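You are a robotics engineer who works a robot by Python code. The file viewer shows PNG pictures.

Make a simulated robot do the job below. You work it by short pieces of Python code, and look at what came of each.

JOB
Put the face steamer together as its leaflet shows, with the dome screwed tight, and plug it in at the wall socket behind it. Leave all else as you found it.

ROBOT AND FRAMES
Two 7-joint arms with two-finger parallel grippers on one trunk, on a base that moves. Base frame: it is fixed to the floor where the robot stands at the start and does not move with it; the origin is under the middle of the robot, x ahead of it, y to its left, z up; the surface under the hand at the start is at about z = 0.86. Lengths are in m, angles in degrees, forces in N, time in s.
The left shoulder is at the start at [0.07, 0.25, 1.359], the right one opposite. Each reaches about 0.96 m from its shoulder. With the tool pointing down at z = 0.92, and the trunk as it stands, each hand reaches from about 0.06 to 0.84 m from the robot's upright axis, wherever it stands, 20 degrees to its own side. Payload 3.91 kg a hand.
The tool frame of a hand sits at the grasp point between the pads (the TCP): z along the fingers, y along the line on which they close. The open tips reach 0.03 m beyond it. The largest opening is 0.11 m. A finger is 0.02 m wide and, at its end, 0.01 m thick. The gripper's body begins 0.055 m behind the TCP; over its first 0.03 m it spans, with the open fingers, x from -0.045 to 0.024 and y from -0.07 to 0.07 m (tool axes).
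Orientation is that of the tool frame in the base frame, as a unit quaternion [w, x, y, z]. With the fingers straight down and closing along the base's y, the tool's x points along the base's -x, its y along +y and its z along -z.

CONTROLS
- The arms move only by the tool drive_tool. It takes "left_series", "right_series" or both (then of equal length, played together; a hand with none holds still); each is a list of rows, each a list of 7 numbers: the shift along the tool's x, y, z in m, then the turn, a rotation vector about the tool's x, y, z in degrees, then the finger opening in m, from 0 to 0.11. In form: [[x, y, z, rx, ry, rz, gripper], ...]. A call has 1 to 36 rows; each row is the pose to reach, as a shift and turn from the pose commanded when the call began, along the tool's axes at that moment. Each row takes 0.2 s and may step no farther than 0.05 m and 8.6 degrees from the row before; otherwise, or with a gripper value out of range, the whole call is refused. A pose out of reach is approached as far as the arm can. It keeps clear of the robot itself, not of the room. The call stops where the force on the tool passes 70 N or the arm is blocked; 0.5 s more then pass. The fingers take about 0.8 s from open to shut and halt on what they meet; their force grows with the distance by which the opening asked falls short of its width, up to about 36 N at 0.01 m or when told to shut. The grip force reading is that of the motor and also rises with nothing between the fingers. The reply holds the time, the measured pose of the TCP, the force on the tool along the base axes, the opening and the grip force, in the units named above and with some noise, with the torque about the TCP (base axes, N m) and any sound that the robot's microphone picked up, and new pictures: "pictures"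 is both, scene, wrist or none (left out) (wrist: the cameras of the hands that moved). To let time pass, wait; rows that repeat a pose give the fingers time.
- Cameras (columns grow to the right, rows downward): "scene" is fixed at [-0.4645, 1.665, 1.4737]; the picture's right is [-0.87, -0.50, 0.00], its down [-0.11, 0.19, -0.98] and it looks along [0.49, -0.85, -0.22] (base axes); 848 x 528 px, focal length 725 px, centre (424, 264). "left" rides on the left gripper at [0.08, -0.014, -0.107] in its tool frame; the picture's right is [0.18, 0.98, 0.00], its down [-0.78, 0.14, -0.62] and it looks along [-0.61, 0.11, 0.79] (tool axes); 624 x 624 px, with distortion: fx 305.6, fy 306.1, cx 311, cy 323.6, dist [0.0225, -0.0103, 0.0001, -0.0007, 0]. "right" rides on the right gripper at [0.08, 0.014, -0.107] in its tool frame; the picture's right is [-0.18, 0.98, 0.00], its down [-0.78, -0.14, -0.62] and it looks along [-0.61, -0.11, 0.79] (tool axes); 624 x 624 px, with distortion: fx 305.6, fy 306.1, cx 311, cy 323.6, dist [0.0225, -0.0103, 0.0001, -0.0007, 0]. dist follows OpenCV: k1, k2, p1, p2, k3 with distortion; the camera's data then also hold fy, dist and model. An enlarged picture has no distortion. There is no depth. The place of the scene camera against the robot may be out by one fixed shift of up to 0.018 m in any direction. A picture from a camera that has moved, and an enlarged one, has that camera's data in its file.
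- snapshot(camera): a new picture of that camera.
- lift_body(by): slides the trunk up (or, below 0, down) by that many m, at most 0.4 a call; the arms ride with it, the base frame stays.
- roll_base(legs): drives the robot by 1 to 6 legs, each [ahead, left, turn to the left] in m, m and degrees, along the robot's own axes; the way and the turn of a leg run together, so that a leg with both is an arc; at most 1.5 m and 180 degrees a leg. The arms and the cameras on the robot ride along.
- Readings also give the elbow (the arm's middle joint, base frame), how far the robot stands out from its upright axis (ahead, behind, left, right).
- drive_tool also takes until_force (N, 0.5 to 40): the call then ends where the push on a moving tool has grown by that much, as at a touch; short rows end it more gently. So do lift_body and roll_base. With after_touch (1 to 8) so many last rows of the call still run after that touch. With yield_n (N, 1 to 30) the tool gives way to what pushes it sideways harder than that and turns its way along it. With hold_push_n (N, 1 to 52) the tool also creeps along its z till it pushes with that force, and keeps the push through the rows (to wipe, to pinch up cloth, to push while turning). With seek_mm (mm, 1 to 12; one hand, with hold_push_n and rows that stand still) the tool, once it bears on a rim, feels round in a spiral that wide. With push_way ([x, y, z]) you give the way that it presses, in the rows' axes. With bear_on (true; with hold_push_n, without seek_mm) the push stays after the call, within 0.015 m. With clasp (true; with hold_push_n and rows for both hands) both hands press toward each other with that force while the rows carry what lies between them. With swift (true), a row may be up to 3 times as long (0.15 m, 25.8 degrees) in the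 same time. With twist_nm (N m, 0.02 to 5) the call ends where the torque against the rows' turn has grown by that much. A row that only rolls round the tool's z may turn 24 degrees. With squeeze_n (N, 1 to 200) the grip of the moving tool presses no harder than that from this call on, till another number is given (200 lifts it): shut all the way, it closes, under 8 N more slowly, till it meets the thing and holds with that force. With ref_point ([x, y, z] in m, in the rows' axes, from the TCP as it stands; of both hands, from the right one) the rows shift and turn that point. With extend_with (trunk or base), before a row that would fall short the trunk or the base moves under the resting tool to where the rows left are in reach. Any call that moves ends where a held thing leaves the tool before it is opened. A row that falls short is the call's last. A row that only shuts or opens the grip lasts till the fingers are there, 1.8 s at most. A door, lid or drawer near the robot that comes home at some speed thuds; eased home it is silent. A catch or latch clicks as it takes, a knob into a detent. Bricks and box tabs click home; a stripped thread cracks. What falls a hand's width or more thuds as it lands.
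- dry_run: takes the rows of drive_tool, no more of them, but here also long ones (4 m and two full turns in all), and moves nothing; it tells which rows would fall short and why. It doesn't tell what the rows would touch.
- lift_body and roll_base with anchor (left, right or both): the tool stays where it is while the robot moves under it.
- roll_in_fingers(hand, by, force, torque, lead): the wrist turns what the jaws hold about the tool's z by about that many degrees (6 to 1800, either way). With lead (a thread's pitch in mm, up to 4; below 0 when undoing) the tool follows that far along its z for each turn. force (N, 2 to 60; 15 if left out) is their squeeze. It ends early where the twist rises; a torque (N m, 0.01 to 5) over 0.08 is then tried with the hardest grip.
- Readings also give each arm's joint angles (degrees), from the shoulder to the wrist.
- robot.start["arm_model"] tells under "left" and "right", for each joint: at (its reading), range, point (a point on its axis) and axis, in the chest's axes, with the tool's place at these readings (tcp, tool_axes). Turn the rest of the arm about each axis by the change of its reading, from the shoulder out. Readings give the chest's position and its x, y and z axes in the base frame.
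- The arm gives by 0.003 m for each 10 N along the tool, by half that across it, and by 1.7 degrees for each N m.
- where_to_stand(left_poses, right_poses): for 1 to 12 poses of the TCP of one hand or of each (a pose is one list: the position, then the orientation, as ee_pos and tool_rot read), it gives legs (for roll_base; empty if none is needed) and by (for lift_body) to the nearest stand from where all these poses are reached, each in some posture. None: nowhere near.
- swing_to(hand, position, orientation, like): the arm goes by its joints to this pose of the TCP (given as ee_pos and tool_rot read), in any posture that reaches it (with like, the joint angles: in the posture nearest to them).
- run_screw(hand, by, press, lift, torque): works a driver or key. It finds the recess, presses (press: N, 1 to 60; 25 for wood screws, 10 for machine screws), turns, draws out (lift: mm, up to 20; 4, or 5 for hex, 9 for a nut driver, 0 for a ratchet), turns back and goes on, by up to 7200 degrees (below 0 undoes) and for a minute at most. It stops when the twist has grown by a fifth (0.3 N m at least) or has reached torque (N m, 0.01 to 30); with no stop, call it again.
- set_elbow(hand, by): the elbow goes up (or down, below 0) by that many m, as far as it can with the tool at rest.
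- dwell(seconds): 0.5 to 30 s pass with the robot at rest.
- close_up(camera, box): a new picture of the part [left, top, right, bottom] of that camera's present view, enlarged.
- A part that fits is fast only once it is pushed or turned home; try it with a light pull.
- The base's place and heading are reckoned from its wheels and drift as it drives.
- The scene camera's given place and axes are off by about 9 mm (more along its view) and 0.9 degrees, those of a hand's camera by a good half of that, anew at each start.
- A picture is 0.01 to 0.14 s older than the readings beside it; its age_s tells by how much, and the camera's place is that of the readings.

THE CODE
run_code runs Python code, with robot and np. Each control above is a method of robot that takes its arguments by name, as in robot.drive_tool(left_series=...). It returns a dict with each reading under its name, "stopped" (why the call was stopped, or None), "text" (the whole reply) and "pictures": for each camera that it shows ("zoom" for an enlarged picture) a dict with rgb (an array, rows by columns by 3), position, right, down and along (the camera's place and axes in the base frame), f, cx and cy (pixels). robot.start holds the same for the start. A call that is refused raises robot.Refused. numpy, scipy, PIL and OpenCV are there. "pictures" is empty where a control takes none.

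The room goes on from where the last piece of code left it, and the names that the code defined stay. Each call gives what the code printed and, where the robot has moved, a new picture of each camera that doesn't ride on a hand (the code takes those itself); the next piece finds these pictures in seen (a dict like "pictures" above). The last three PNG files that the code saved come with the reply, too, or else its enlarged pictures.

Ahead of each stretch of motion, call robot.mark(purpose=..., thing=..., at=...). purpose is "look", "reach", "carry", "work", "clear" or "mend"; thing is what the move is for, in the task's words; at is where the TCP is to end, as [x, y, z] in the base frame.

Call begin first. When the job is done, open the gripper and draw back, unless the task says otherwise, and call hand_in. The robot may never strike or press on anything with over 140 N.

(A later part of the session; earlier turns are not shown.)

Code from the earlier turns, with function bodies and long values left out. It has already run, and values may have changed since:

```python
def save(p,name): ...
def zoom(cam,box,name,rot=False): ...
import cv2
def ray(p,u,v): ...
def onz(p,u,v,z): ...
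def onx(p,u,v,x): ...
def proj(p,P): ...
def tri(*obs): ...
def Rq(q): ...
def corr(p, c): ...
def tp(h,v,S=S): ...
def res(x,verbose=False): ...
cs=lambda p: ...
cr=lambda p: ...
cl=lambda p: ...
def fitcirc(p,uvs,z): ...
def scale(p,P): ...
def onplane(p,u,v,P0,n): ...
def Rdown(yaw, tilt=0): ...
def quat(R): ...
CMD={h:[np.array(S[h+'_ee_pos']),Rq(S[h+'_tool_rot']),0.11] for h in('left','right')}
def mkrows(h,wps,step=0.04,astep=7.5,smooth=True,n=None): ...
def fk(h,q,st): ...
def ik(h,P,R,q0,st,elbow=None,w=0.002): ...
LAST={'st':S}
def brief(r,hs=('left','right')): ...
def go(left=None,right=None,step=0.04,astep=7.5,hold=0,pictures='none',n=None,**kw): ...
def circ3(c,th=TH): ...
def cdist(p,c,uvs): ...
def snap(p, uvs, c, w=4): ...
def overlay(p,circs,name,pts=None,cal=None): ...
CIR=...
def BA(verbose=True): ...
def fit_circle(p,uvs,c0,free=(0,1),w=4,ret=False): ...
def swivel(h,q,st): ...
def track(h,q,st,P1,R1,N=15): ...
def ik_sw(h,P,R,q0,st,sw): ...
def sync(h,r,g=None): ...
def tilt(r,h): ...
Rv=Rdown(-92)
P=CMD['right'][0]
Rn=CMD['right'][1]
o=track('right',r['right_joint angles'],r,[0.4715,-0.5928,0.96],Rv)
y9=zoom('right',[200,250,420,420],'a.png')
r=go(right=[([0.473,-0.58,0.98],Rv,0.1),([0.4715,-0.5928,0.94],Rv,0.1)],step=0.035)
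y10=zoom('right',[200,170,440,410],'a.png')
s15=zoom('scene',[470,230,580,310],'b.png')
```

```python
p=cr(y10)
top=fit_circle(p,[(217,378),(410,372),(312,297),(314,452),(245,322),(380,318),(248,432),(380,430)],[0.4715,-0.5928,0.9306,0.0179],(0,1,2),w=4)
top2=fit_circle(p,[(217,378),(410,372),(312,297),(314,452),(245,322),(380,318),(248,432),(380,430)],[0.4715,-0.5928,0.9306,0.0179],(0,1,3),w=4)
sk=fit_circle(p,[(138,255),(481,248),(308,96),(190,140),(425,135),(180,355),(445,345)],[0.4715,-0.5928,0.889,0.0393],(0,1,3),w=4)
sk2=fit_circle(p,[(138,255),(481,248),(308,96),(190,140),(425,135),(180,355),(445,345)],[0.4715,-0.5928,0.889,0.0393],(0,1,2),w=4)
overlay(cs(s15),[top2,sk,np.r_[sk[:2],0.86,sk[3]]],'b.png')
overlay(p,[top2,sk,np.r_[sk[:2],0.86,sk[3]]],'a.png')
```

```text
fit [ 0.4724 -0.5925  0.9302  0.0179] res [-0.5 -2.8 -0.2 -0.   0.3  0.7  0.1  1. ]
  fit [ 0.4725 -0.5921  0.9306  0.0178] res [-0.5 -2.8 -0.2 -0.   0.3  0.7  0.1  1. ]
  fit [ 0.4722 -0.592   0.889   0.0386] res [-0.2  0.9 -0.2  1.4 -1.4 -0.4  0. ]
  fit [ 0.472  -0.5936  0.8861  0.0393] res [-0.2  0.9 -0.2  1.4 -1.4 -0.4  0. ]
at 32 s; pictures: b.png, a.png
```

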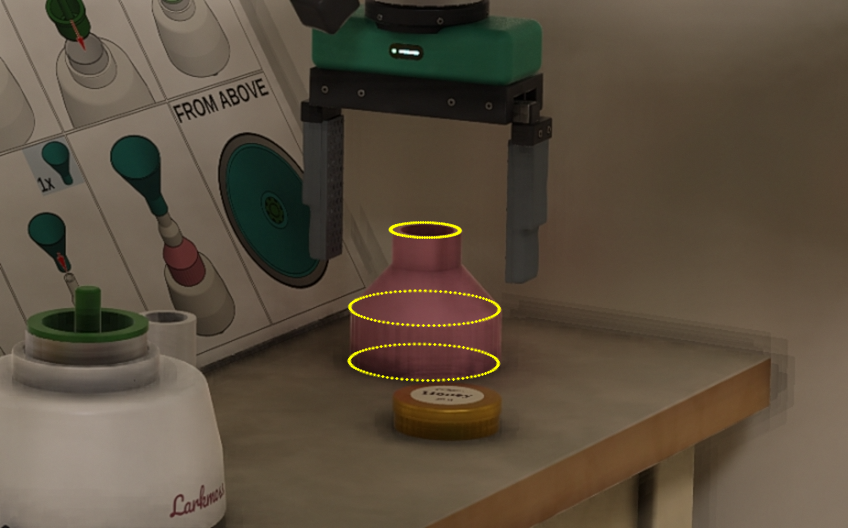

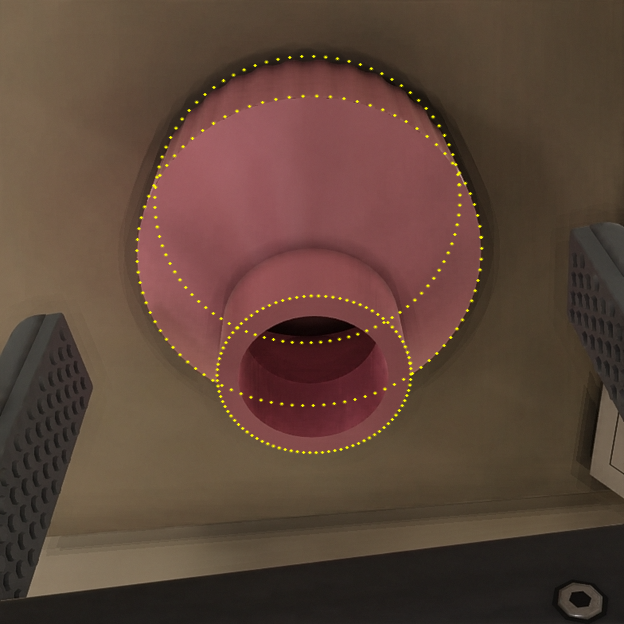

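```python
Pd=np.array([0.4711,-0.5937,0.8975])
r=go(right=[(Pd,Rv,0.094)],step=0.018)
print(tilt(r,'right'))
r=go(right=[(Pd,Rv,0.0)],squeeze_n=25)
print(tilt(r,'right'))
st11=r
y11=zoom('right',[170,170,470,470],'a.png')
```

```text
t 33.2 stopped None
right pos [0.472, -0.5909, 0.8988] rot [-0.002, 0.72, 0.694, 0.0] F [0.1, 0.6, -0.5] M [-0.02, 0.01, 0.0] w 0.0942 g 0.0 
   q [4.9, 40.2, -0.8, 71.9, -139.2, 80.5, -99.0] elbow [0.1169, -0.5095, 1.1681]
{"right joints allow a turn about the tool's z of": [280.0, -80.0], 'trunk travel left (down, up)': [-0.905, 0.035], 'robot x, y, heading': [0.0004, 0.0029, 0.0], 'stands out': [0.712, 0.29, 0.536, 0.638], 'chest position': [0.0047, -0.0011, 1.4689]}
(array([-0.16,  0.17]), -92.1)
t 34.7 stopped None
right pos [0.4721, -0.5912, 0.8988] rot [-0.001, 0.72, 0.694, -0.001] F [0.1, -0.5, 0.2] M [0.01, -0.03, 0.0] w 0.0771 g 23.4 
   q [4.9, 40.3, -0.9, 71.9, -139.2, 80.5, -99.0] elbow [0.1169, -0.5095, 1.1681]
{"right joints allow a turn about the tool's z of": [280.0, -80.0], 'trunk travel left (down, up)': [-0.905, 0.035], 'robot x, y, heading': [0.0004, 0.0029, 0.0], 'stands out': [0.713, 0.29, 0.536, 0.638], 'chest position': [0.0048, -0.0011, 1.4689]}
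(array([-0.16,  0.  ]), -92.1)
at 35 s; pictures: scene, a.png
```

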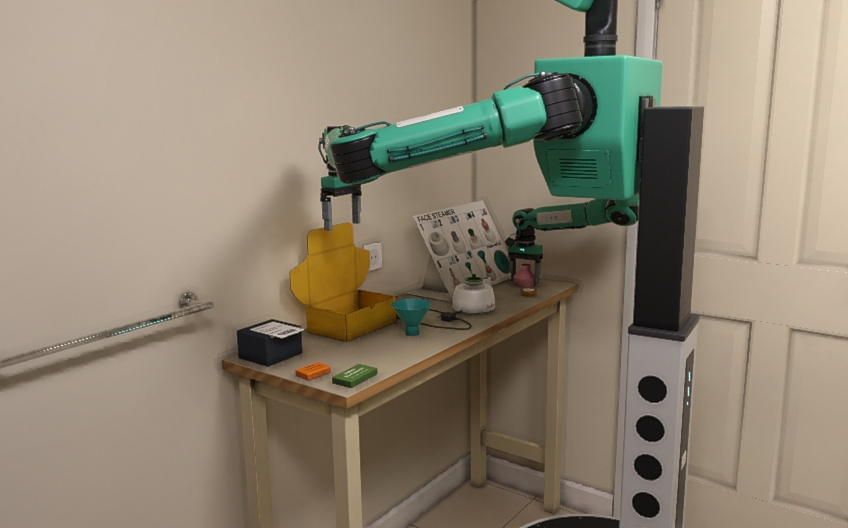

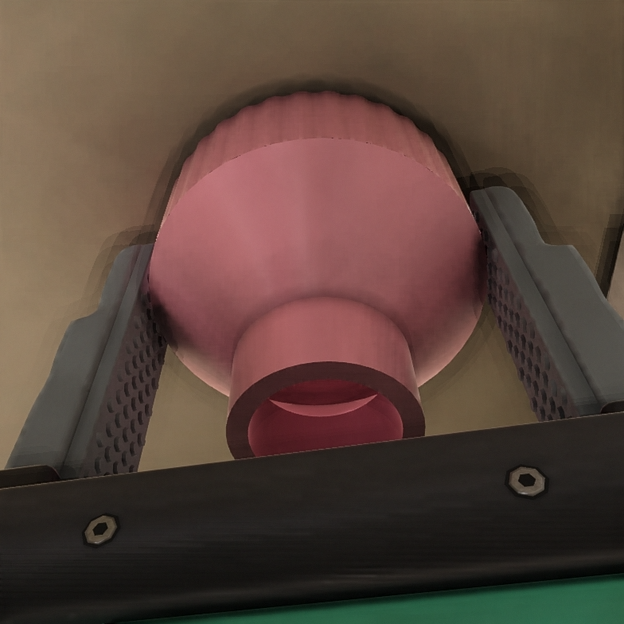

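```python
Ph=np.array([0.4968,-0.2482,1.016])
robot.mark(purpose='carry',thing='pink dome',at=[0.497,-0.248,0.975])
o=track('right',st11['right_joint angles'],st11,[0.474,-0.56,0.97],Rv); print('pred',o[-1][0].round(0),o[-1][2][3])
r=go(right=[([0.472,-0.585,0.94],Rv,0),([0.485,-0.43,1.025],Rv,0),(Ph+[-0.002,-0.02,0.014],Rv,0),(Ph,Rv,0)],step=0.036)
print(tilt(r,'right'))
st12=r
y12=zoom('right',[190,130,450,390],'a.png')
s16=zoom('scene',[420,240,530,320],'b.png')
```

```text
pred [   3.   42.    1.   85. -138.   90.  -92.] [ 0.1059 -0.5197  1.1752]
t 38.0 stopped None
right pos [0.4997, -0.2483, 1.0144] rot [-0.001, 0.72, 0.694, -0.002] F [0.6, -0.9, -0.2] M [-0.03, -0.01, 0.05] w 0.0771 g 23.2 
   q [22.0, 36.6, -39.4, 105.1, -137.9, 97.8, -47.2] elbow [0.2068, -0.4808, 1.1716]
{"right joints allow a turn about the tool's z of": [240.0, -140.0], 'trunk travel left (down, up)': [-0.905, 0.035], 'robot x, y, heading': [0.0004, 0.0029, 0.0], 'stands out': [0.713, 0.29, 0.537, 0.565], 'chest position': [0.0058, 0.0006, 1.4709]}
(array([-0.24, -0.08]), -92.1)
at 38 s; pictures: scene, a.png, b.png
```

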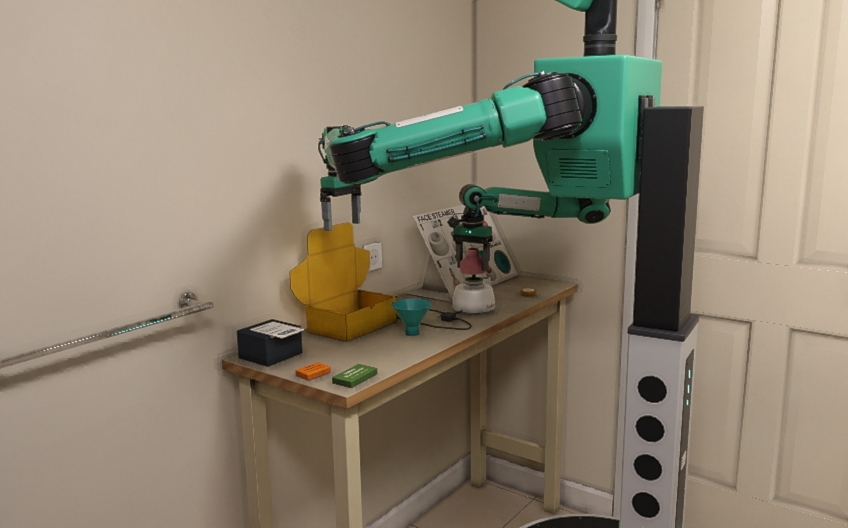

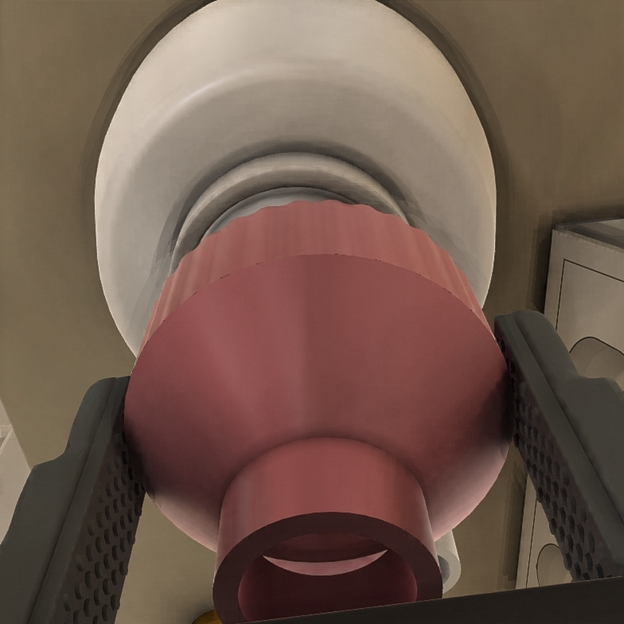

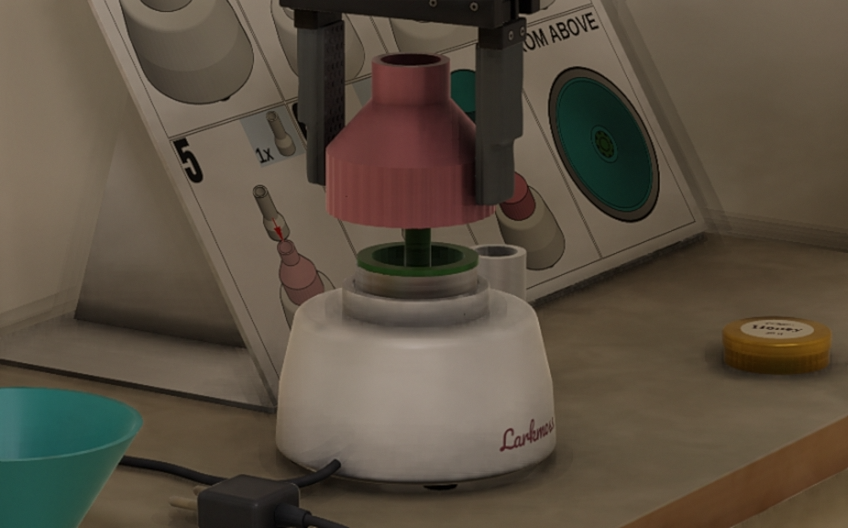

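```python
p=cr(y12)
dz=st12['right_ee_pos'][2]-0.8988
sk=fit_circle(p,[(315,254),(230,272),(400,266),(165,320),(465,310),(175,520),(470,510)],[0.4997,-0.249,0.889+dz,0.0386],(0,1),w=4)
sk2=fit_circle(p,[(315,254),(230,272),(400,266),(165,320),(465,310),(175,520),(470,510)],[0.4997,-0.249,0.889+dz,0.0386],(0,1,2),w=4)
top=fit_circle(p,[(325,512),(265,528),(385,524),(222,572),(432,565)],[0.4997,-0.249,0.9306+dz,0.0178],(0,1),w=4)
bo=fit_circle(p,[(298,186),(255,194),(340,194),(220,215),(365,205)],CIR['bore'][0],(0,1),w=3)
overlay(p,[sk,top,bo,np.r_[bo[:3],0.0339],np.r_[bo[:2],0.9285,0.0339],np.r_[bo[:2],0.872,0.0645]],'a.png')
overlay(cs(s16),[sk,top,bo,np.r_[bo[:3],0.0339],np.r_[bo[:2],0.9285,0.0339],np.r_[bo[:2],0.872,0.0645],np.r_[bo[:2],0.92,0.057]],'b.png')
```

```text
fit [ 0.5    -0.2497  1.0046  0.0386] res [ 0.4 -0.4 -0.1  0.1 -0.6 -1.1 -0.2]
  fit [ 0.5    -0.2495  1.005   0.0386] res [ 0.4 -0.3 -0.1  0.4 -0.4 -0.4  0.5]
  fit [ 0.5004 -0.2499  1.0462  0.0178] res [-0.5 -0.1 -0.1  1.   0.9]
  fit [ 0.4967 -0.2476  0.9403  0.0287] res [ 1.5  0.3  0.1 -1.3 -1.4]
at 38 s; pictures: a.png, b.png
```

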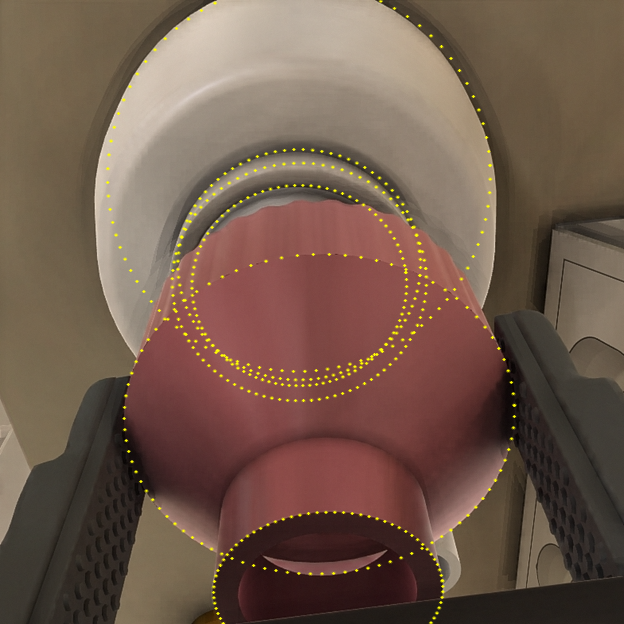

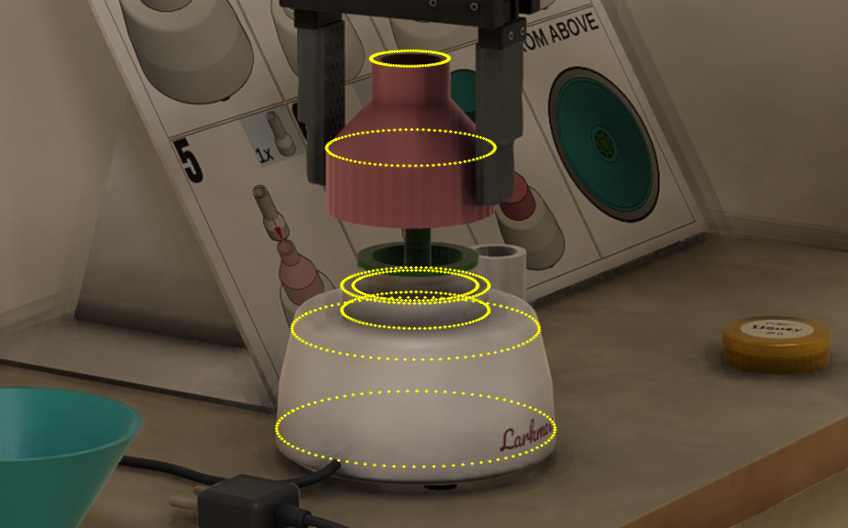

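```python
r=go(right=[([0.4955,-0.2472,1.003],Rv,0),([0.4958,-0.2472,0.9835],Rv,0)],step=0.012)
print(tilt(r,'right'))
s16=zoom('scene',[420,240,530,320],'b.png')
y12=zoom('right',[190,130,450,390],'a.png')
```

```text
t 39.2 stopped None
right pos [0.4985, -0.2464, 0.9812] rot [-0.001, 0.72, 0.694, -0.002] F [0.1, 0.3, -0.7] M [0.01, -0.02, -0.03] w 0.0771 g 23.4 
   q [20.8, 36.0, -41.0, 101.7, -139.6, 93.6, -48.1] elbow [0.2019, -0.4744, 1.1665]
{"right joints allow a turn about the tool's z of": [240.0, -140.0], 'trunk travel left (down, up)': [-0.905, 0.035], 'robot x, y, heading': [0.0004, 0.0029, 0.0], 'stands out': [0.712, 0.29, 0.537, 0.562], 'chest position': [0.0056, 0.0004, 1.4709]}
(array([-0.24, -0.08]), -92.1)
at 39 s; pictures: scene, b.png, a.png
```

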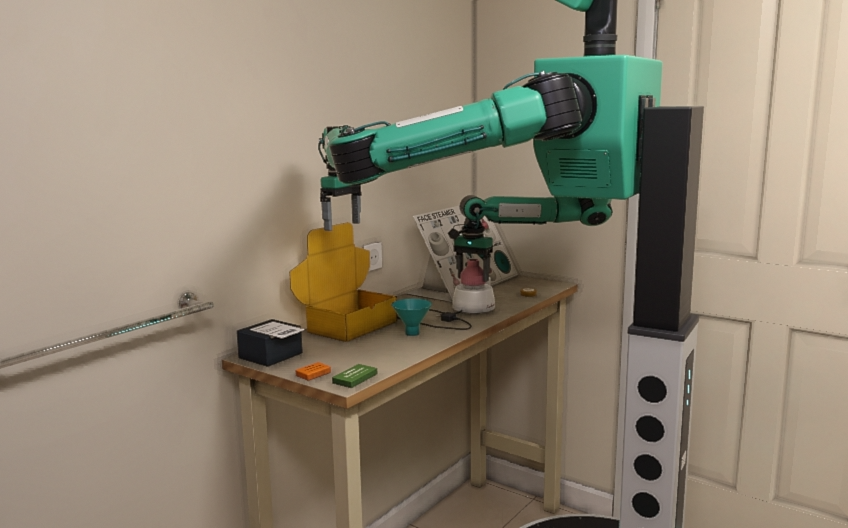

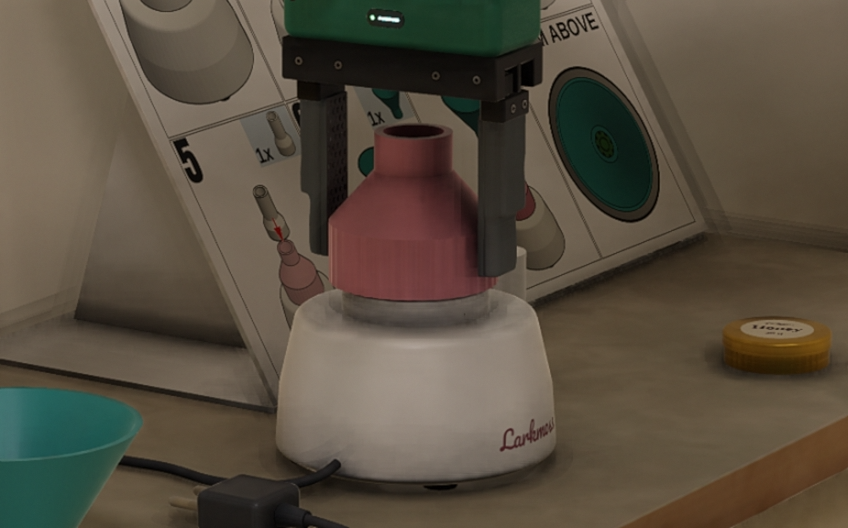

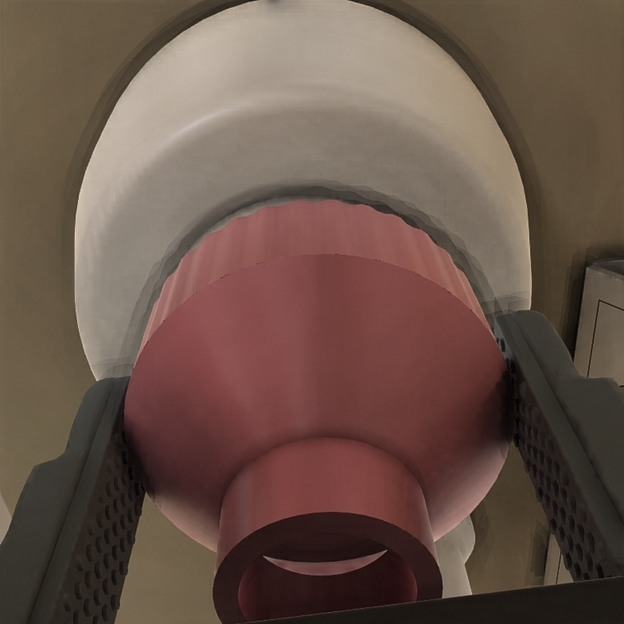

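```python
P=CMD['right'][0]+[-0.0019,0,0]
r=go(right=[(P+[0,0,-0.0005],Rv,0),(P+[0,0,-0.004],Rv,0),(P+[0,0,-0.016],Rv,0)],step=0.002,until_force=5)
print(tilt(r,'right'))
s16=zoom('scene',[420,240,530,320],'b.png')
```

```text
t 40.8 stopped stopped in row 6 (right hand): the force on the tool changed by as much as was asked; the commanded pose now lies on the row's line, as far along as the tool got
right pos [0.4955, -0.2457, 0.9772] rot [-0.004, 0.72, 0.694, 0.003] F [0.0, -0.2, -0.2] M [-0.02, 0.02, -0.01] w 0.0771 g 23.8 
   q [20.2, 36.3, -41.0, 101.7, -139.4, 92.5, -48.2] elbow [0.2015, -0.4739, 1.1692]
{"right joints allow a turn about the tool's z of": [240.0, -140.0], 'trunk travel left (down, up)': [-0.906, 0.034], 'robot x, y, heading': [0.0004, 0.0029, 0.0], 'stands out': [0.712, 0.29, 0.538, 0.563], 'chest position': [0.0058, 0.0008, 1.4709], 'stopped in row 6 (right hand)': "the force on the tool changed by as much as was asked; the commanded pose now lies on the row's line, as far along as the tool got"}
(array([-0.07,  0.57]), -92.1)
at 41 s; pictures: scene, b.png
```

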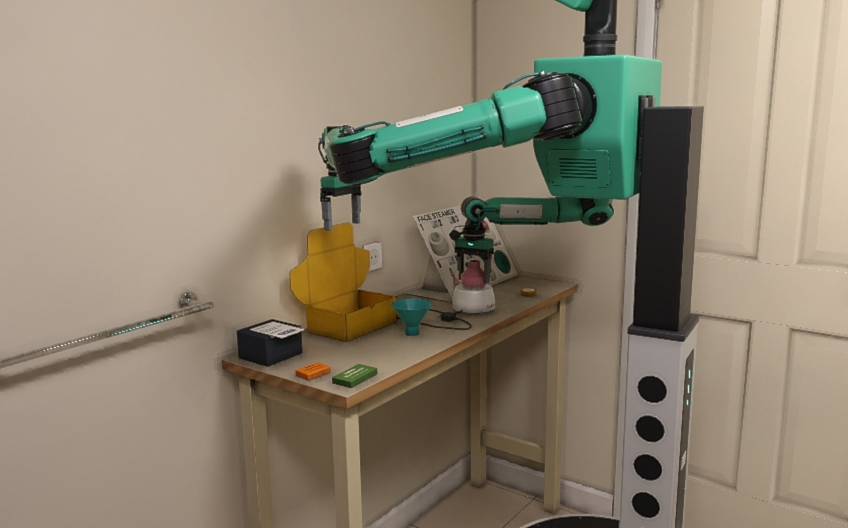

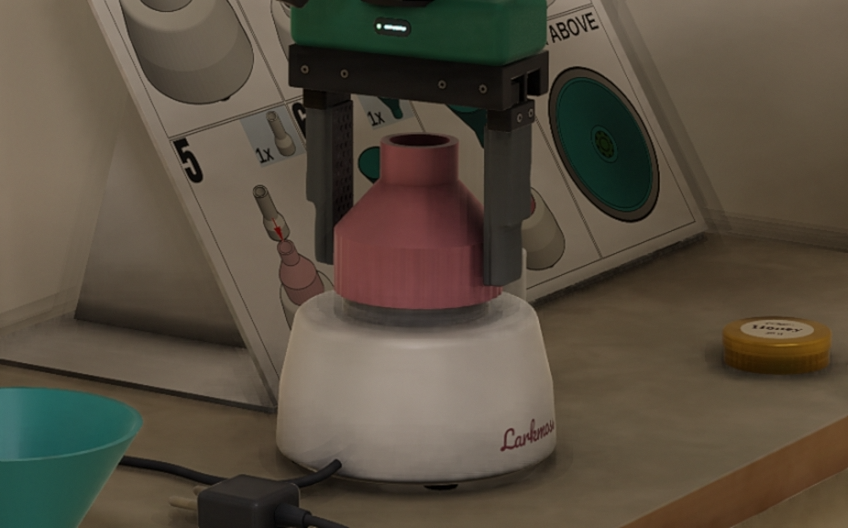

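```python
robot.mark(purpose='work',thing='pink dome',at=[0.4965,-0.2465,0.968])
def roll(h,deg,g,per=15,**kw):
    n=int(np.ceil(abs(deg)/per)); rows=[[0,0,0,0,0,deg*(i+1)/n,g] for i in range(n)]
    r=robot.drive_tool(**{h+'_series':rows},pictures='none',**kw); sync(h,r,g); LAST['st']=r
    brief(r,(h,)); print(tilt(r,h)); return r
r=roll('right',120,0.0,per=12,hold_push_n=7,twist_nm=0.3)
s17=zoom('scene',[420,240,530,320],'b.png')
```

```text
t 43.3 stopped None
right pos [0.4976, -0.2493, 0.9736] rot [-0.001, 0.961, -0.276, -0.001] F [5.3, 0.3, 4.8] M [0.03, 0.05, 0.07] w 0.0771 g 23.2 
   q [8.8, 17.4, -16.4, 101.0, -160.2, 103.8, 51.4] elbow [0.1446, -0.3635, 1.0981]
{"right joints allow a turn about the tool's z of": [120.0, -260.0], 'trunk travel left (down, up)': [-0.906, 0.034], 'robot x, y, heading': [0.0004, 0.0029, 0.0], 'stands out': [0.712, 0.29, 0.538, 0.437], 'chest position': [0.0063, 0.0006, 1.4705]}
(array([-0.08,  0.14]), 148.0)
at 43 s; pictures: scene, b.png
```

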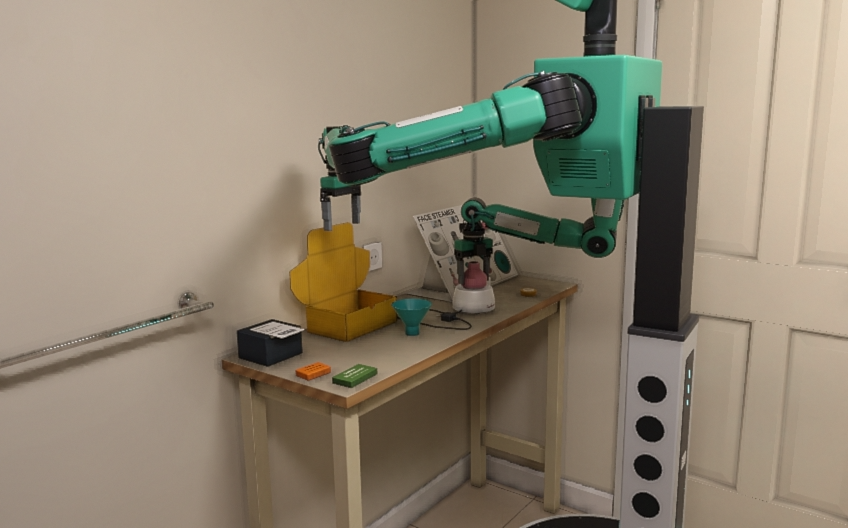

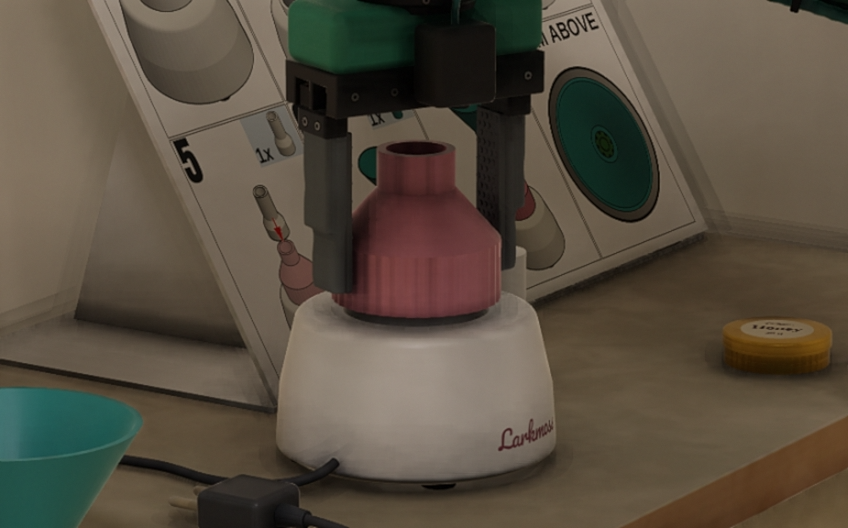

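```python
R=CMD['right'][1]; d=R.T@np.array([0.0008,0,0]); n=9
rows=[[float(d[0]*min(1,(i+1)/3)),float(d[1]*min(1,(i+1)/3)),0,0,0,105*(i+1)/n,0.0] for i in range(n)]
r=robot.drive_tool(right_series=rows,hold_push_n=7,twist_nm=0.3,pictures='none'); sync('right',r,0); brief(r,('right',)); print(tilt(r,'right'))
s18=zoom('scene',[420,240,530,320],'b.png')
```

```text
t 45.5 stopped None
right pos [0.4971, -0.2488, 0.9729] rot [0.001, -0.366, 0.931, -0.001] F [-1.3, -0.4, 4.1] M [0.03, -0.05, 0.07] w 0.0771 g 23.7 
   q [7.5, 13.3, -12.4, 101.1, -165.0, 104.9, 152.1] elbow [0.1408, -0.3384, 1.0857]
{"right joints allow a turn about the tool's z of": [20.0, -360.0], 'trunk travel left (down, up)': [-0.906, 0.034], 'robot x, y, heading': [0.0004, 0.0029, 0.0], 'stands out': [0.712, 0.29, 0.538, 0.406], 'chest position': [0.005, 0.0001, 1.4693]}
(array([ 0.15, -0.06]), 42.9)
at 46 s; pictures: scene, b.png
```

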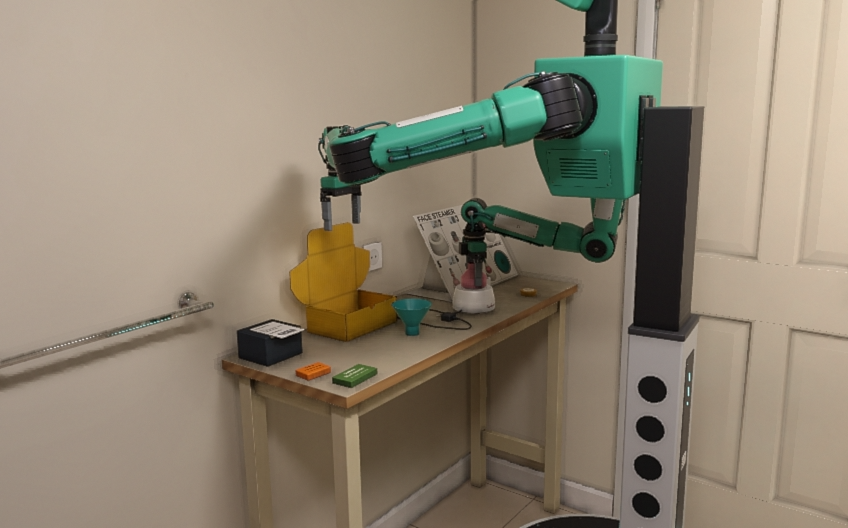

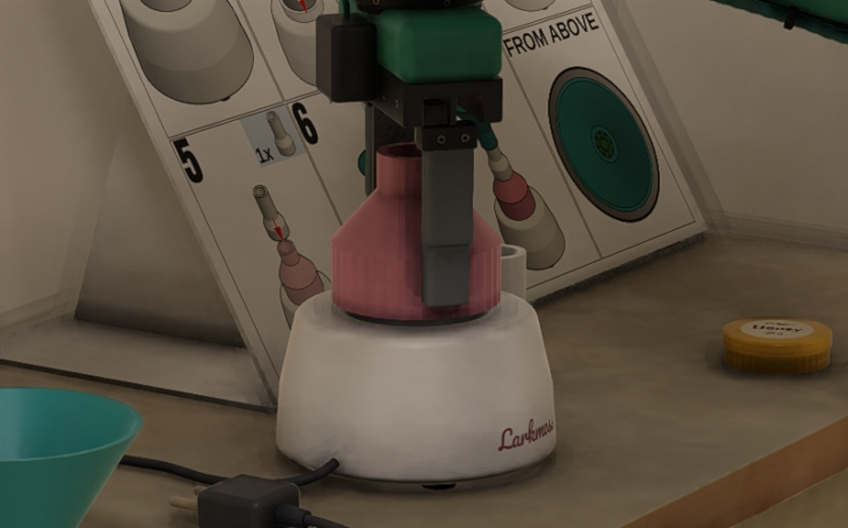

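```python
P=CMD['right'][0]
n=12
rows=[[0,0,0,0,0,0,0.092]]+[[0,0,-0.0008,0,0,-280*(i+1)/n,0.092] for i in range(n)]
r=robot.drive_tool(right_series=rows,pictures='none'); sync('right',r,0.092); brief(r,('right',)); print(tilt(r,'right'))
s19=zoom('scene',[420,240,530,320],'b.png')
y13=zoom('right',[170,130,470,430],'a.png')
st13=r
```

```text
t 49.3 stopped None
right pos [0.4965, -0.2484, 0.9729] rot [-0.001, 0.316, 0.949, 0.0] F [0.4, 0.8, 0.1] M [-0.01, -0.01, 0.02] w 0.0922 g 0.0 
   q [47.7, 47.5, -81.6, 101.0, -123.0, 73.2, -86.8] elbow [0.281, -0.5325, 1.2829]
{"right joints allow a turn about the tool's z of": [300.0, -90.0], 'trunk travel left (down, up)': [-0.905, 0.035], 'robot x, y, heading': [0.0004, 0.0029, 0.0], 'stands out': [0.712, 0.29, 0.537, 0.609], 'chest position': [0.0068, 0.0005, 1.4714]}
(array([-0.11,  0.04]), -36.8)
at 49 s; pictures: scene, b.png, a.png
```

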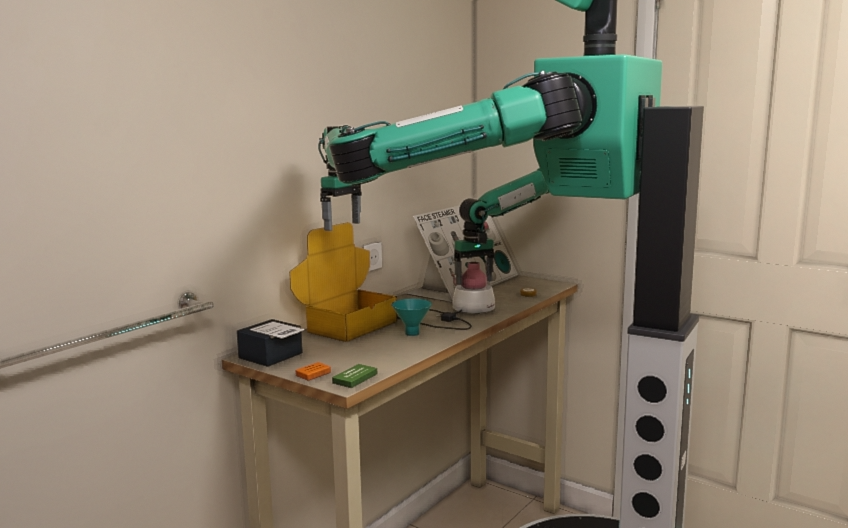

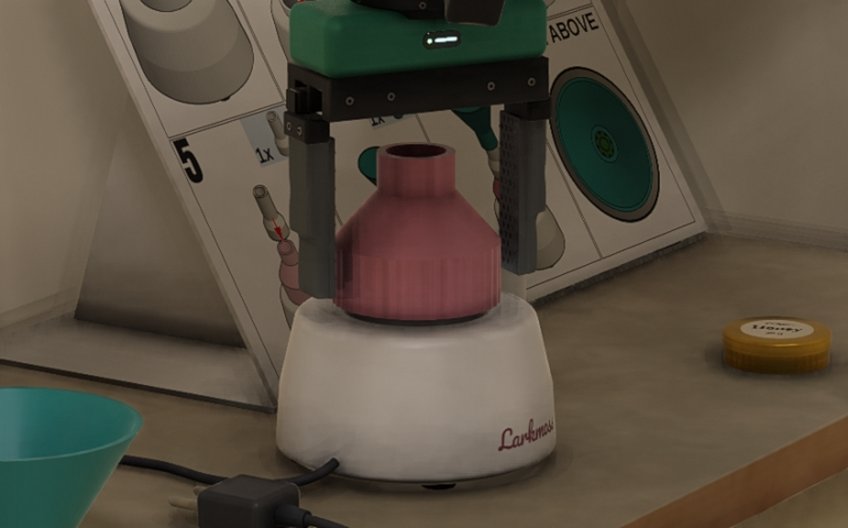

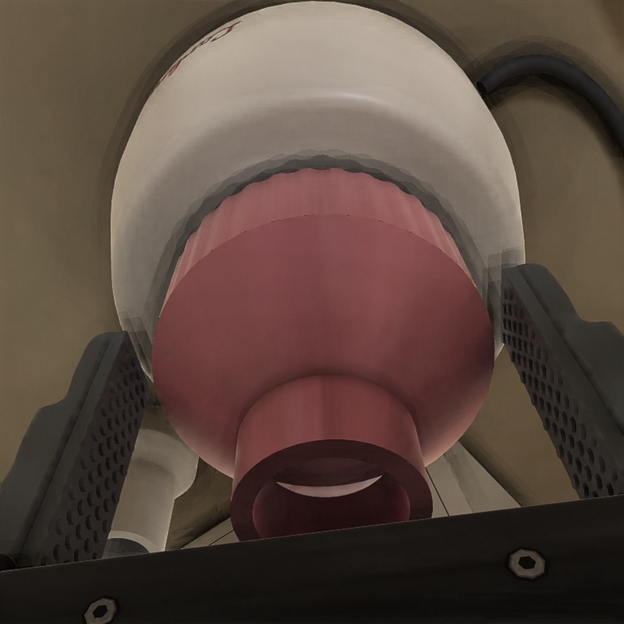

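```python
p=cr(y13)
sk=fit_circle(p,[(325,214),(245,232),(405,228),(180,285),(470,280),(200,452),(455,440)],[0.4967,-0.248,0.9625,0.0386],(0,1,2),w=4)
r=robot.drive_tool(right_series=[[0,0,0,0,0,0,0.0]],squeeze_n=200,pictures='none'); brief(r,('right',))
r=roll('right',280,0.0,per=12,hold_push_n=16,twist_nm=0.3)
s20=zoom('scene',[420,240,530,320],'b.png')
```

```text
fit [ 0.4974 -0.2477  0.9629  0.0386] res [ 0.6 -0.1 -0.   0.2 -1.1 -0.6  1.1]
t 50.2 stopped None
right pos [0.4963, -0.249, 0.9711] rot [-0.001, 0.318, 0.948, -0.001] F [2.1, 2.3, 1.0] M [-0.03, -0.01, -0.09] w 0.0759 g 36.0 
   q [47.7, 47.4, -81.5, 100.9, -122.9, 73.3, -86.6] elbow [0.282, -0.5315, 1.2808]
{"right joints allow a turn about the tool's z of": [300.0, -90.0], 'trunk travel left (down, up)': [-0.905, 0.035], 'robot x, y, heading': [0.0004, 0.0029, 0.0], 'stands out': [0.712, 0.29, 0.538, 0.608], 'chest position': [0.0067, -0.0002, 1.4697]}
t 55.5 stopped None
right pos [0.4958, -0.2481, 0.9691] rot [-0.001, -0.37, 0.929, -0.002] F [-0.6, 1.0, 13.9] M [-0.03, 0.14, 0.07] w 0.0759 g 35.9 
   q [12.2, 25.5, -26.2, 100.3, -151.7, 99.1, 164.9] elbow [0.1641, -0.413, 1.1172]
{"right joints allow a turn about the tool's z of": [20.0, -360.0], 'trunk travel left (down, up)': [-0.905, 0.035], 'robot x, y, heading': [0.0004, 0.0029, 0.0], 'stands out': [0.712, 0.29, 0.538, 0.496], 'chest position': [0.0043, 0.0006, 1.4699]}
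(array([-0.02, -0.26]), 43.4)
at 56 s; pictures: scene, b.png
```

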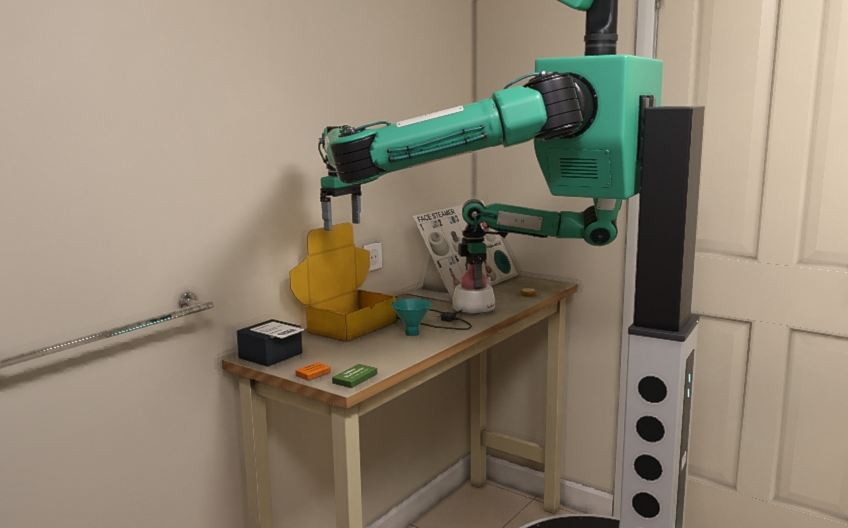

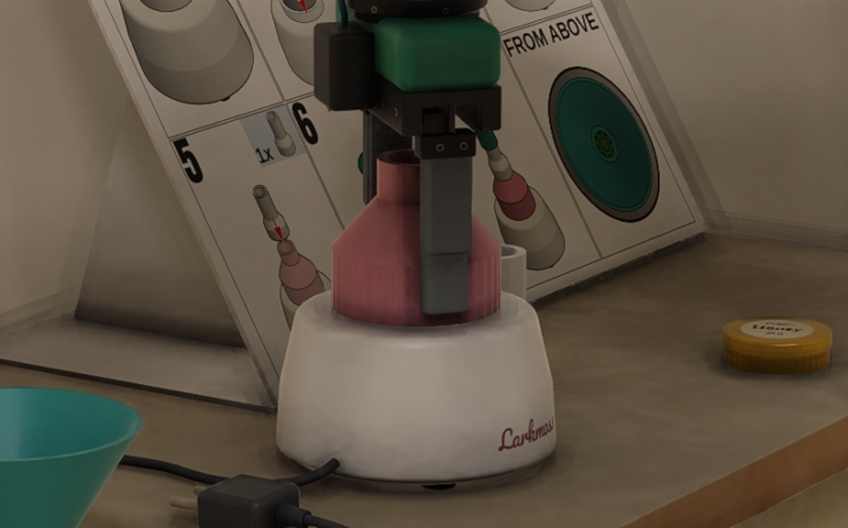

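```python
n=7
rows=[[0,0,-0.002,0,0,0,0.092]]+[[0,0,-0.003,0,0,-160*(i+1)/n,0.092] for i in range(n)]
r=robot.drive_tool(right_series=rows,pictures='none'); sync('right',r,0.092); brief(r,('right',)); print(tilt(r,'right'))
s21=zoom('scene',[420,240,530,320],'a.png')
r=robot.drive_tool(right_series=[[0,0,0,0,0,0,0.0]],pictures='none'); brief(r,('right',))
r=roll('right',160,0.0,per=6,hold_push_n=20,twist_nm=0.35)
s22=zoom('scene',[420,240,530,320],'b.png')
```

```text
t 57.6 stopped None
right pos [0.4963, -0.2485, 0.9648] rot [-0.001, 0.98, 0.198, -0.001] F [0.2, -0.5, 0.3] M [-0.03, 0.0, 0.0] w 0.0923 g 0.1 
   q [33.3, 43.9, -62.4, 100.1, -130.2, 81.3, 26.5] elbow [0.2401, -0.5114, 1.2243]
{"right joints allow a turn about the tool's z of": [180.0, -210.0], 'trunk travel left (down, up)': [-0.905, 0.035], 'robot x, y, heading': [0.0004, 0.0029, 0.0], 'stands out': [0.712, 0.29, 0.537, 0.599], 'chest position': [0.0059, -0.0014, 1.4712]}
(array([-0.14,  0.09]), -157.2)
t 58.6 stopped None
right pos [0.4966, -0.2486, 0.965] rot [0.0, 0.98, 0.199, -0.002] F [-0.4, 1.4, -0.2] M [-0.06, 0.03, -0.03] w 0.076 g 35.8 
   q [33.3, 43.8, -62.4, 100.0, -130.2, 81.4, 26.3] elbow [0.2401, -0.5114, 1.2243]
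{"right joints allow a turn about the tool's z of": [180.0, -210.0], 'trunk travel left (down, up)': [-0.905, 0.035], 'robot x, y, heading': [0.0004, 0.0029, 0.0], 'stands out': [0.712, 0.29, 0.537, 0.599], 'chest position': [0.0058, -0.001, 1.4712]}
t 61.3 stopped stopped in row 10 (right hand): the torque grew by the amount asked; the commanded pose is now the measured one
right pos [0.495, -0.247, 0.9635] rot [-0.001, 0.962, -0.272, -0.002] F [-3.0, -0.2, 3.3] M [0.0, 0.06, -0.13] w 0.076 g 35.6 
   q [26.0, 40.2, -51.5, 99.8, -135.0, 86.4, 75.9] elbow [0.2208, -0.497, 1.1922]
{"right joints allow a turn about the tool's z of": [120.0, -260.0], 'trunk travel left (down, up)': [-0.906, 0.034], 'robot x, y, heading': [0.0004, 0.0029, 0.0], 'stands out': [0.713, 0.29, 0.536, 0.584], 'chest position': [0.0058, -0.0009, 1.4705], 'stopped in row 10 (right hand)': 'the torque grew by the amount asked; the commanded pose is now the measured one'}
(array([-0.19,  0.17]), 148.4)
at 61 s; pictures: scene, a.png, b.png
```

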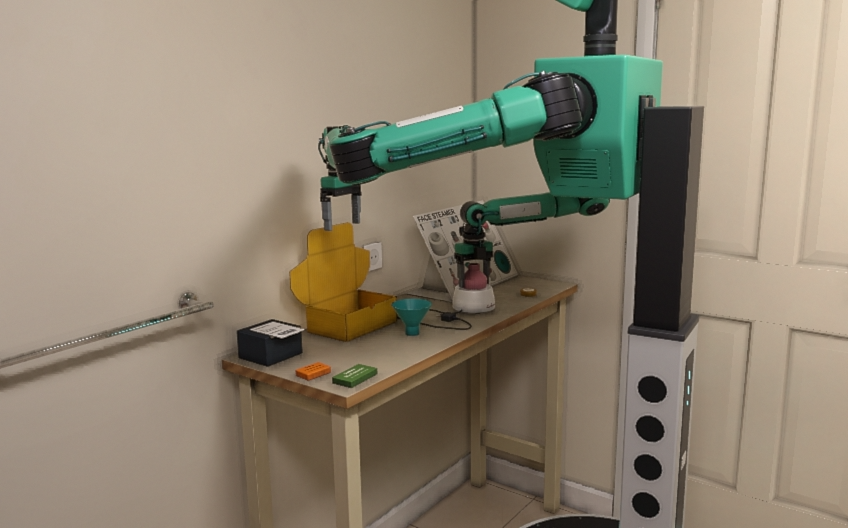

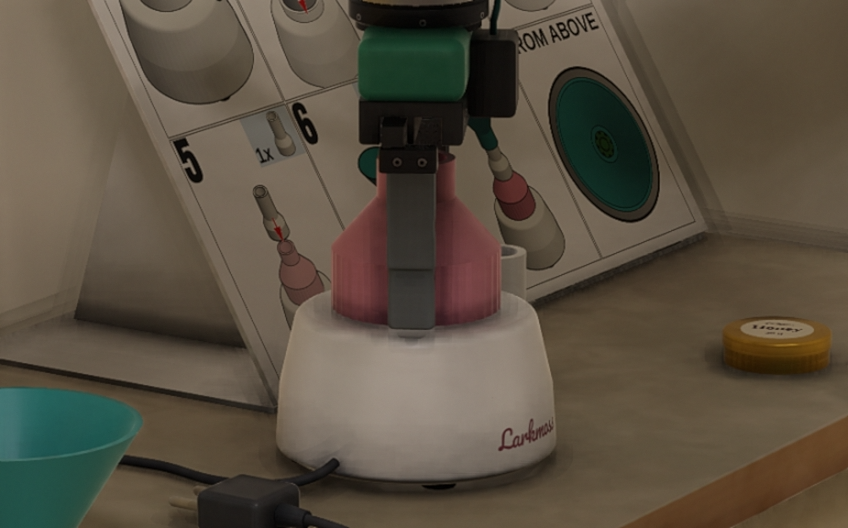

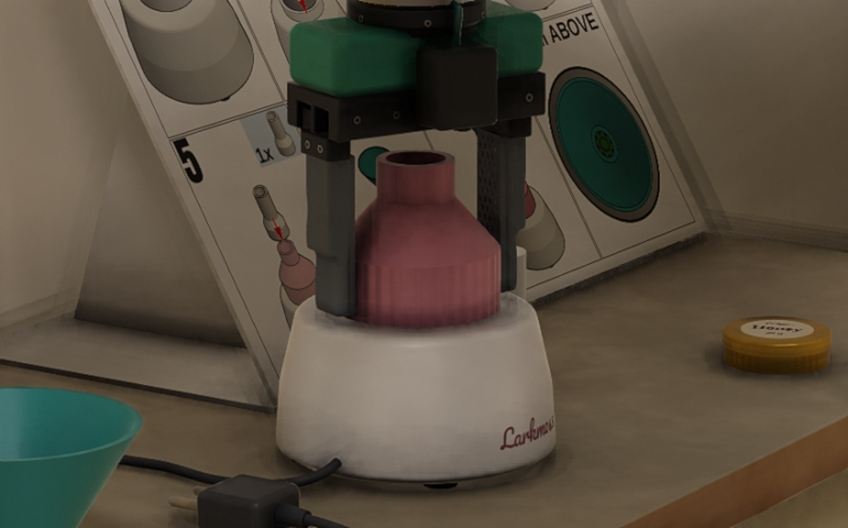

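```python
def shift(a,b,box):
    x0,y0,x1,y1=box
    A=cv2.cvtColor(a['rgb'],cv2.COLOR_RGB2GRAY).astype(np.float32)[y0:y1,x0:x1]; B=cv2.cvtColor(b['rgb'],cv2.COLOR_RGB2GRAY).astype(np.float32)[y0:y1,x0:x1]
    return np.round(cv2.phaseCorrelate(A,B,cv2.createHanningWindow(A.shape[::-1],cv2.CV_32F))[0],2)
print('logo',shift(s21,s22,(485,405,548,465)),'cord',shift(s21,s22,(300,445,360,500)),'foot',shift(s21,s22,(405,470,475,505)))
rows=[[0,0,0,0,0,0,0.0]]*2+[[0,0,0,0,0,2.0*(i+1),0.0] for i in range(9)]
r=robot.drive_tool(right_series=rows,hold_push_n=28,twist_nm=0.9,pictures='none'); sync('right',r,0); brief(r,('right',)); print(tilt(r,'right'))
s23=zoom('scene',[420,240,530,320],'b.png')
print('logo',shift(s21,s23,(485,405,548,465)),'cord',shift(s21,s23,(300,445,360,500)),'foot',shift(s21,s23,(405,470,475,505)))
```

```text
logo [ 1.97 -1.17] cord [1.98 0.13] foot [ 1.8  -0.71]
t 64.5 stopped stopped in row 10 (right hand): the torque grew by the amount asked; the commanded pose is now the measured one
right pos [0.4969, -0.2493, 0.9633] rot [0.0, 0.934, -0.358, 0.0] F [-4.2, 0.9, 1.3] M [-0.1, -0.19, -0.09] w 0.076 g 35.4 
   q [24.6, 39.3, -49.3, 99.8, -136.3, 87.4, 85.2] elbow [0.214, -0.4911, 1.1855]
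{"right joints allow a turn about the tool's z of": [110.0, -270.0], 'trunk travel left (down, up)': [-0.906, 0.034], 'robot x, y, heading': [0.0005, 0.0029, 0.0], 'stands out': [0.713, 0.29, 0.536, 0.579], 'chest position': [0.0063, -0.0008, 1.4703], 'stopped in row 10 (right hand)': 'the torque grew by the amount asked; the commanded pose is now the measured one'}
(array([ 0., -0.]), 138.1)
logo [-1.   -1.61] cord [-1.04 -0.91] foot [-0.75 -1.35]
at 65 s; pictures: scene, b.png
```

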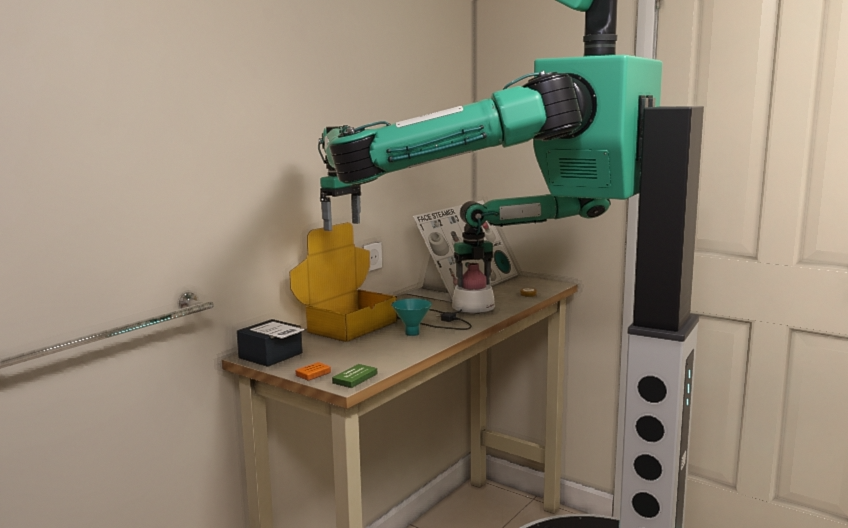

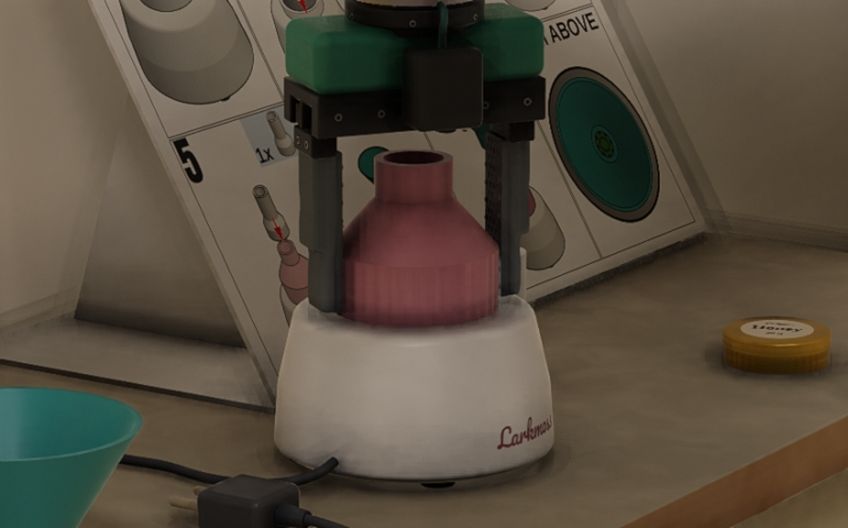

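```python
rows=[[0,0,0,0,0,0,0.0]]*2+[[0,0,0,0,0,1.5*(i+1),0.0] for i in range(10)]
r=robot.drive_tool(right_series=rows,hold_push_n=38,twist_nm=1.3,pictures='none'); sync('right',r,0); brief(r,('right',)); print(tilt(r,'right')); print(r['text'])
s24=zoom('scene',[420,240,530,320],'b.png')
print('logo',shift(s23,s24,(485,405,548,465)),'cord',shift(s23,s24,(300,445,360,500)),'foot',shift(s23,s24,(405,470,475,505)))
```

```text
t 66.2 stopped stopped in row 6 (right hand): the torque grew by the amount asked; the commanded pose is now the measured one
right pos [0.4977, -0.2487, 0.9642] rot [0.0, 0.933, -0.36, -0.001] F [-4.3, 1.9, 0.3] M [0.01, -0.12, 0.07] w 0.076 g 35.5 
   q [24.7, 39.2, -49.2, 99.5, -136.3, 87.5, 85.5] elbow [0.2202, -0.4909, 1.1855]
{"right joints allow a turn about the tool's z of": [110.0, -280.0], 'trunk travel left (down, up)': [-0.906, 0.034], 'robot x, y, heading': [0.0005, 0.003, 0.0], 'stands out': [0.713, 0.29, 0.537, 0.579], 'chest position': [0.0056, -0.0004, 1.4703], 'stopped in row 6 (right hand)': 'the torque grew by the amount asked; the commanded pose is now the measured one'}
(array([-0.11,  0.04]), 137.8)
t: 66.2
left_ee_pos: [0.6592, 0.1864, 1.2009]
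left_tool_rot: [-0.001, 0.001, 1.0, 0.001]
left_ft_force: [-0.8, 1.1, 0.2]
left_moment: [0.0, 0.01, -0.02]
left_width: 0.1099
left_gripper_force: 0.0
left_joint angles: [73.7, 33.8, -76.6, 85.8, 76.1, -93.0, 50.1]
left_elbow: [0.3999, 0.4582, 1.3767]
right_ee_pos: [0.4977, -0.2487, 0.9642]
right_tool_rot: [0.0, 0.933, -0.36, -0.001]
right_ft_force: [-4.3, 1.9, 0.3]
right_moment: [0.01, -0.12, 0.07]
right_width: 0.076
right_gripper_force: 35.5
right_joint angles: [24.7, 39.2, -49.2, 99.5, -136.3, 87.5, 85.5]
right_elbow: [0.2202, -0.4909, 1.1855]
right joints allow a turn about the tool's z of: [110.0, -280.0]
trunk travel left (down, up): [-0.906, 0.034]
robot x, y, heading: [0.0005, 0.003, 0.0]
stands out: [0.713, 0.29, 0.537, 0.579]
chest position: [0.0056, -0.0004, 1.4703]
chest axes: [[1.0, 0.0001, -0.0034], [-0.0001, 1.0, 0.0002], [0.0034, -0.0002, 1.0]]
stopped in row 6 (right hand): the torque grew by the amount asked; the commanded pose is now the measured one
logo [-0.25 -0.2 ] cord [-0.24 -0.19] foot [-0.23 -0.17]
at 66 s; pictures: scene, b.png
```

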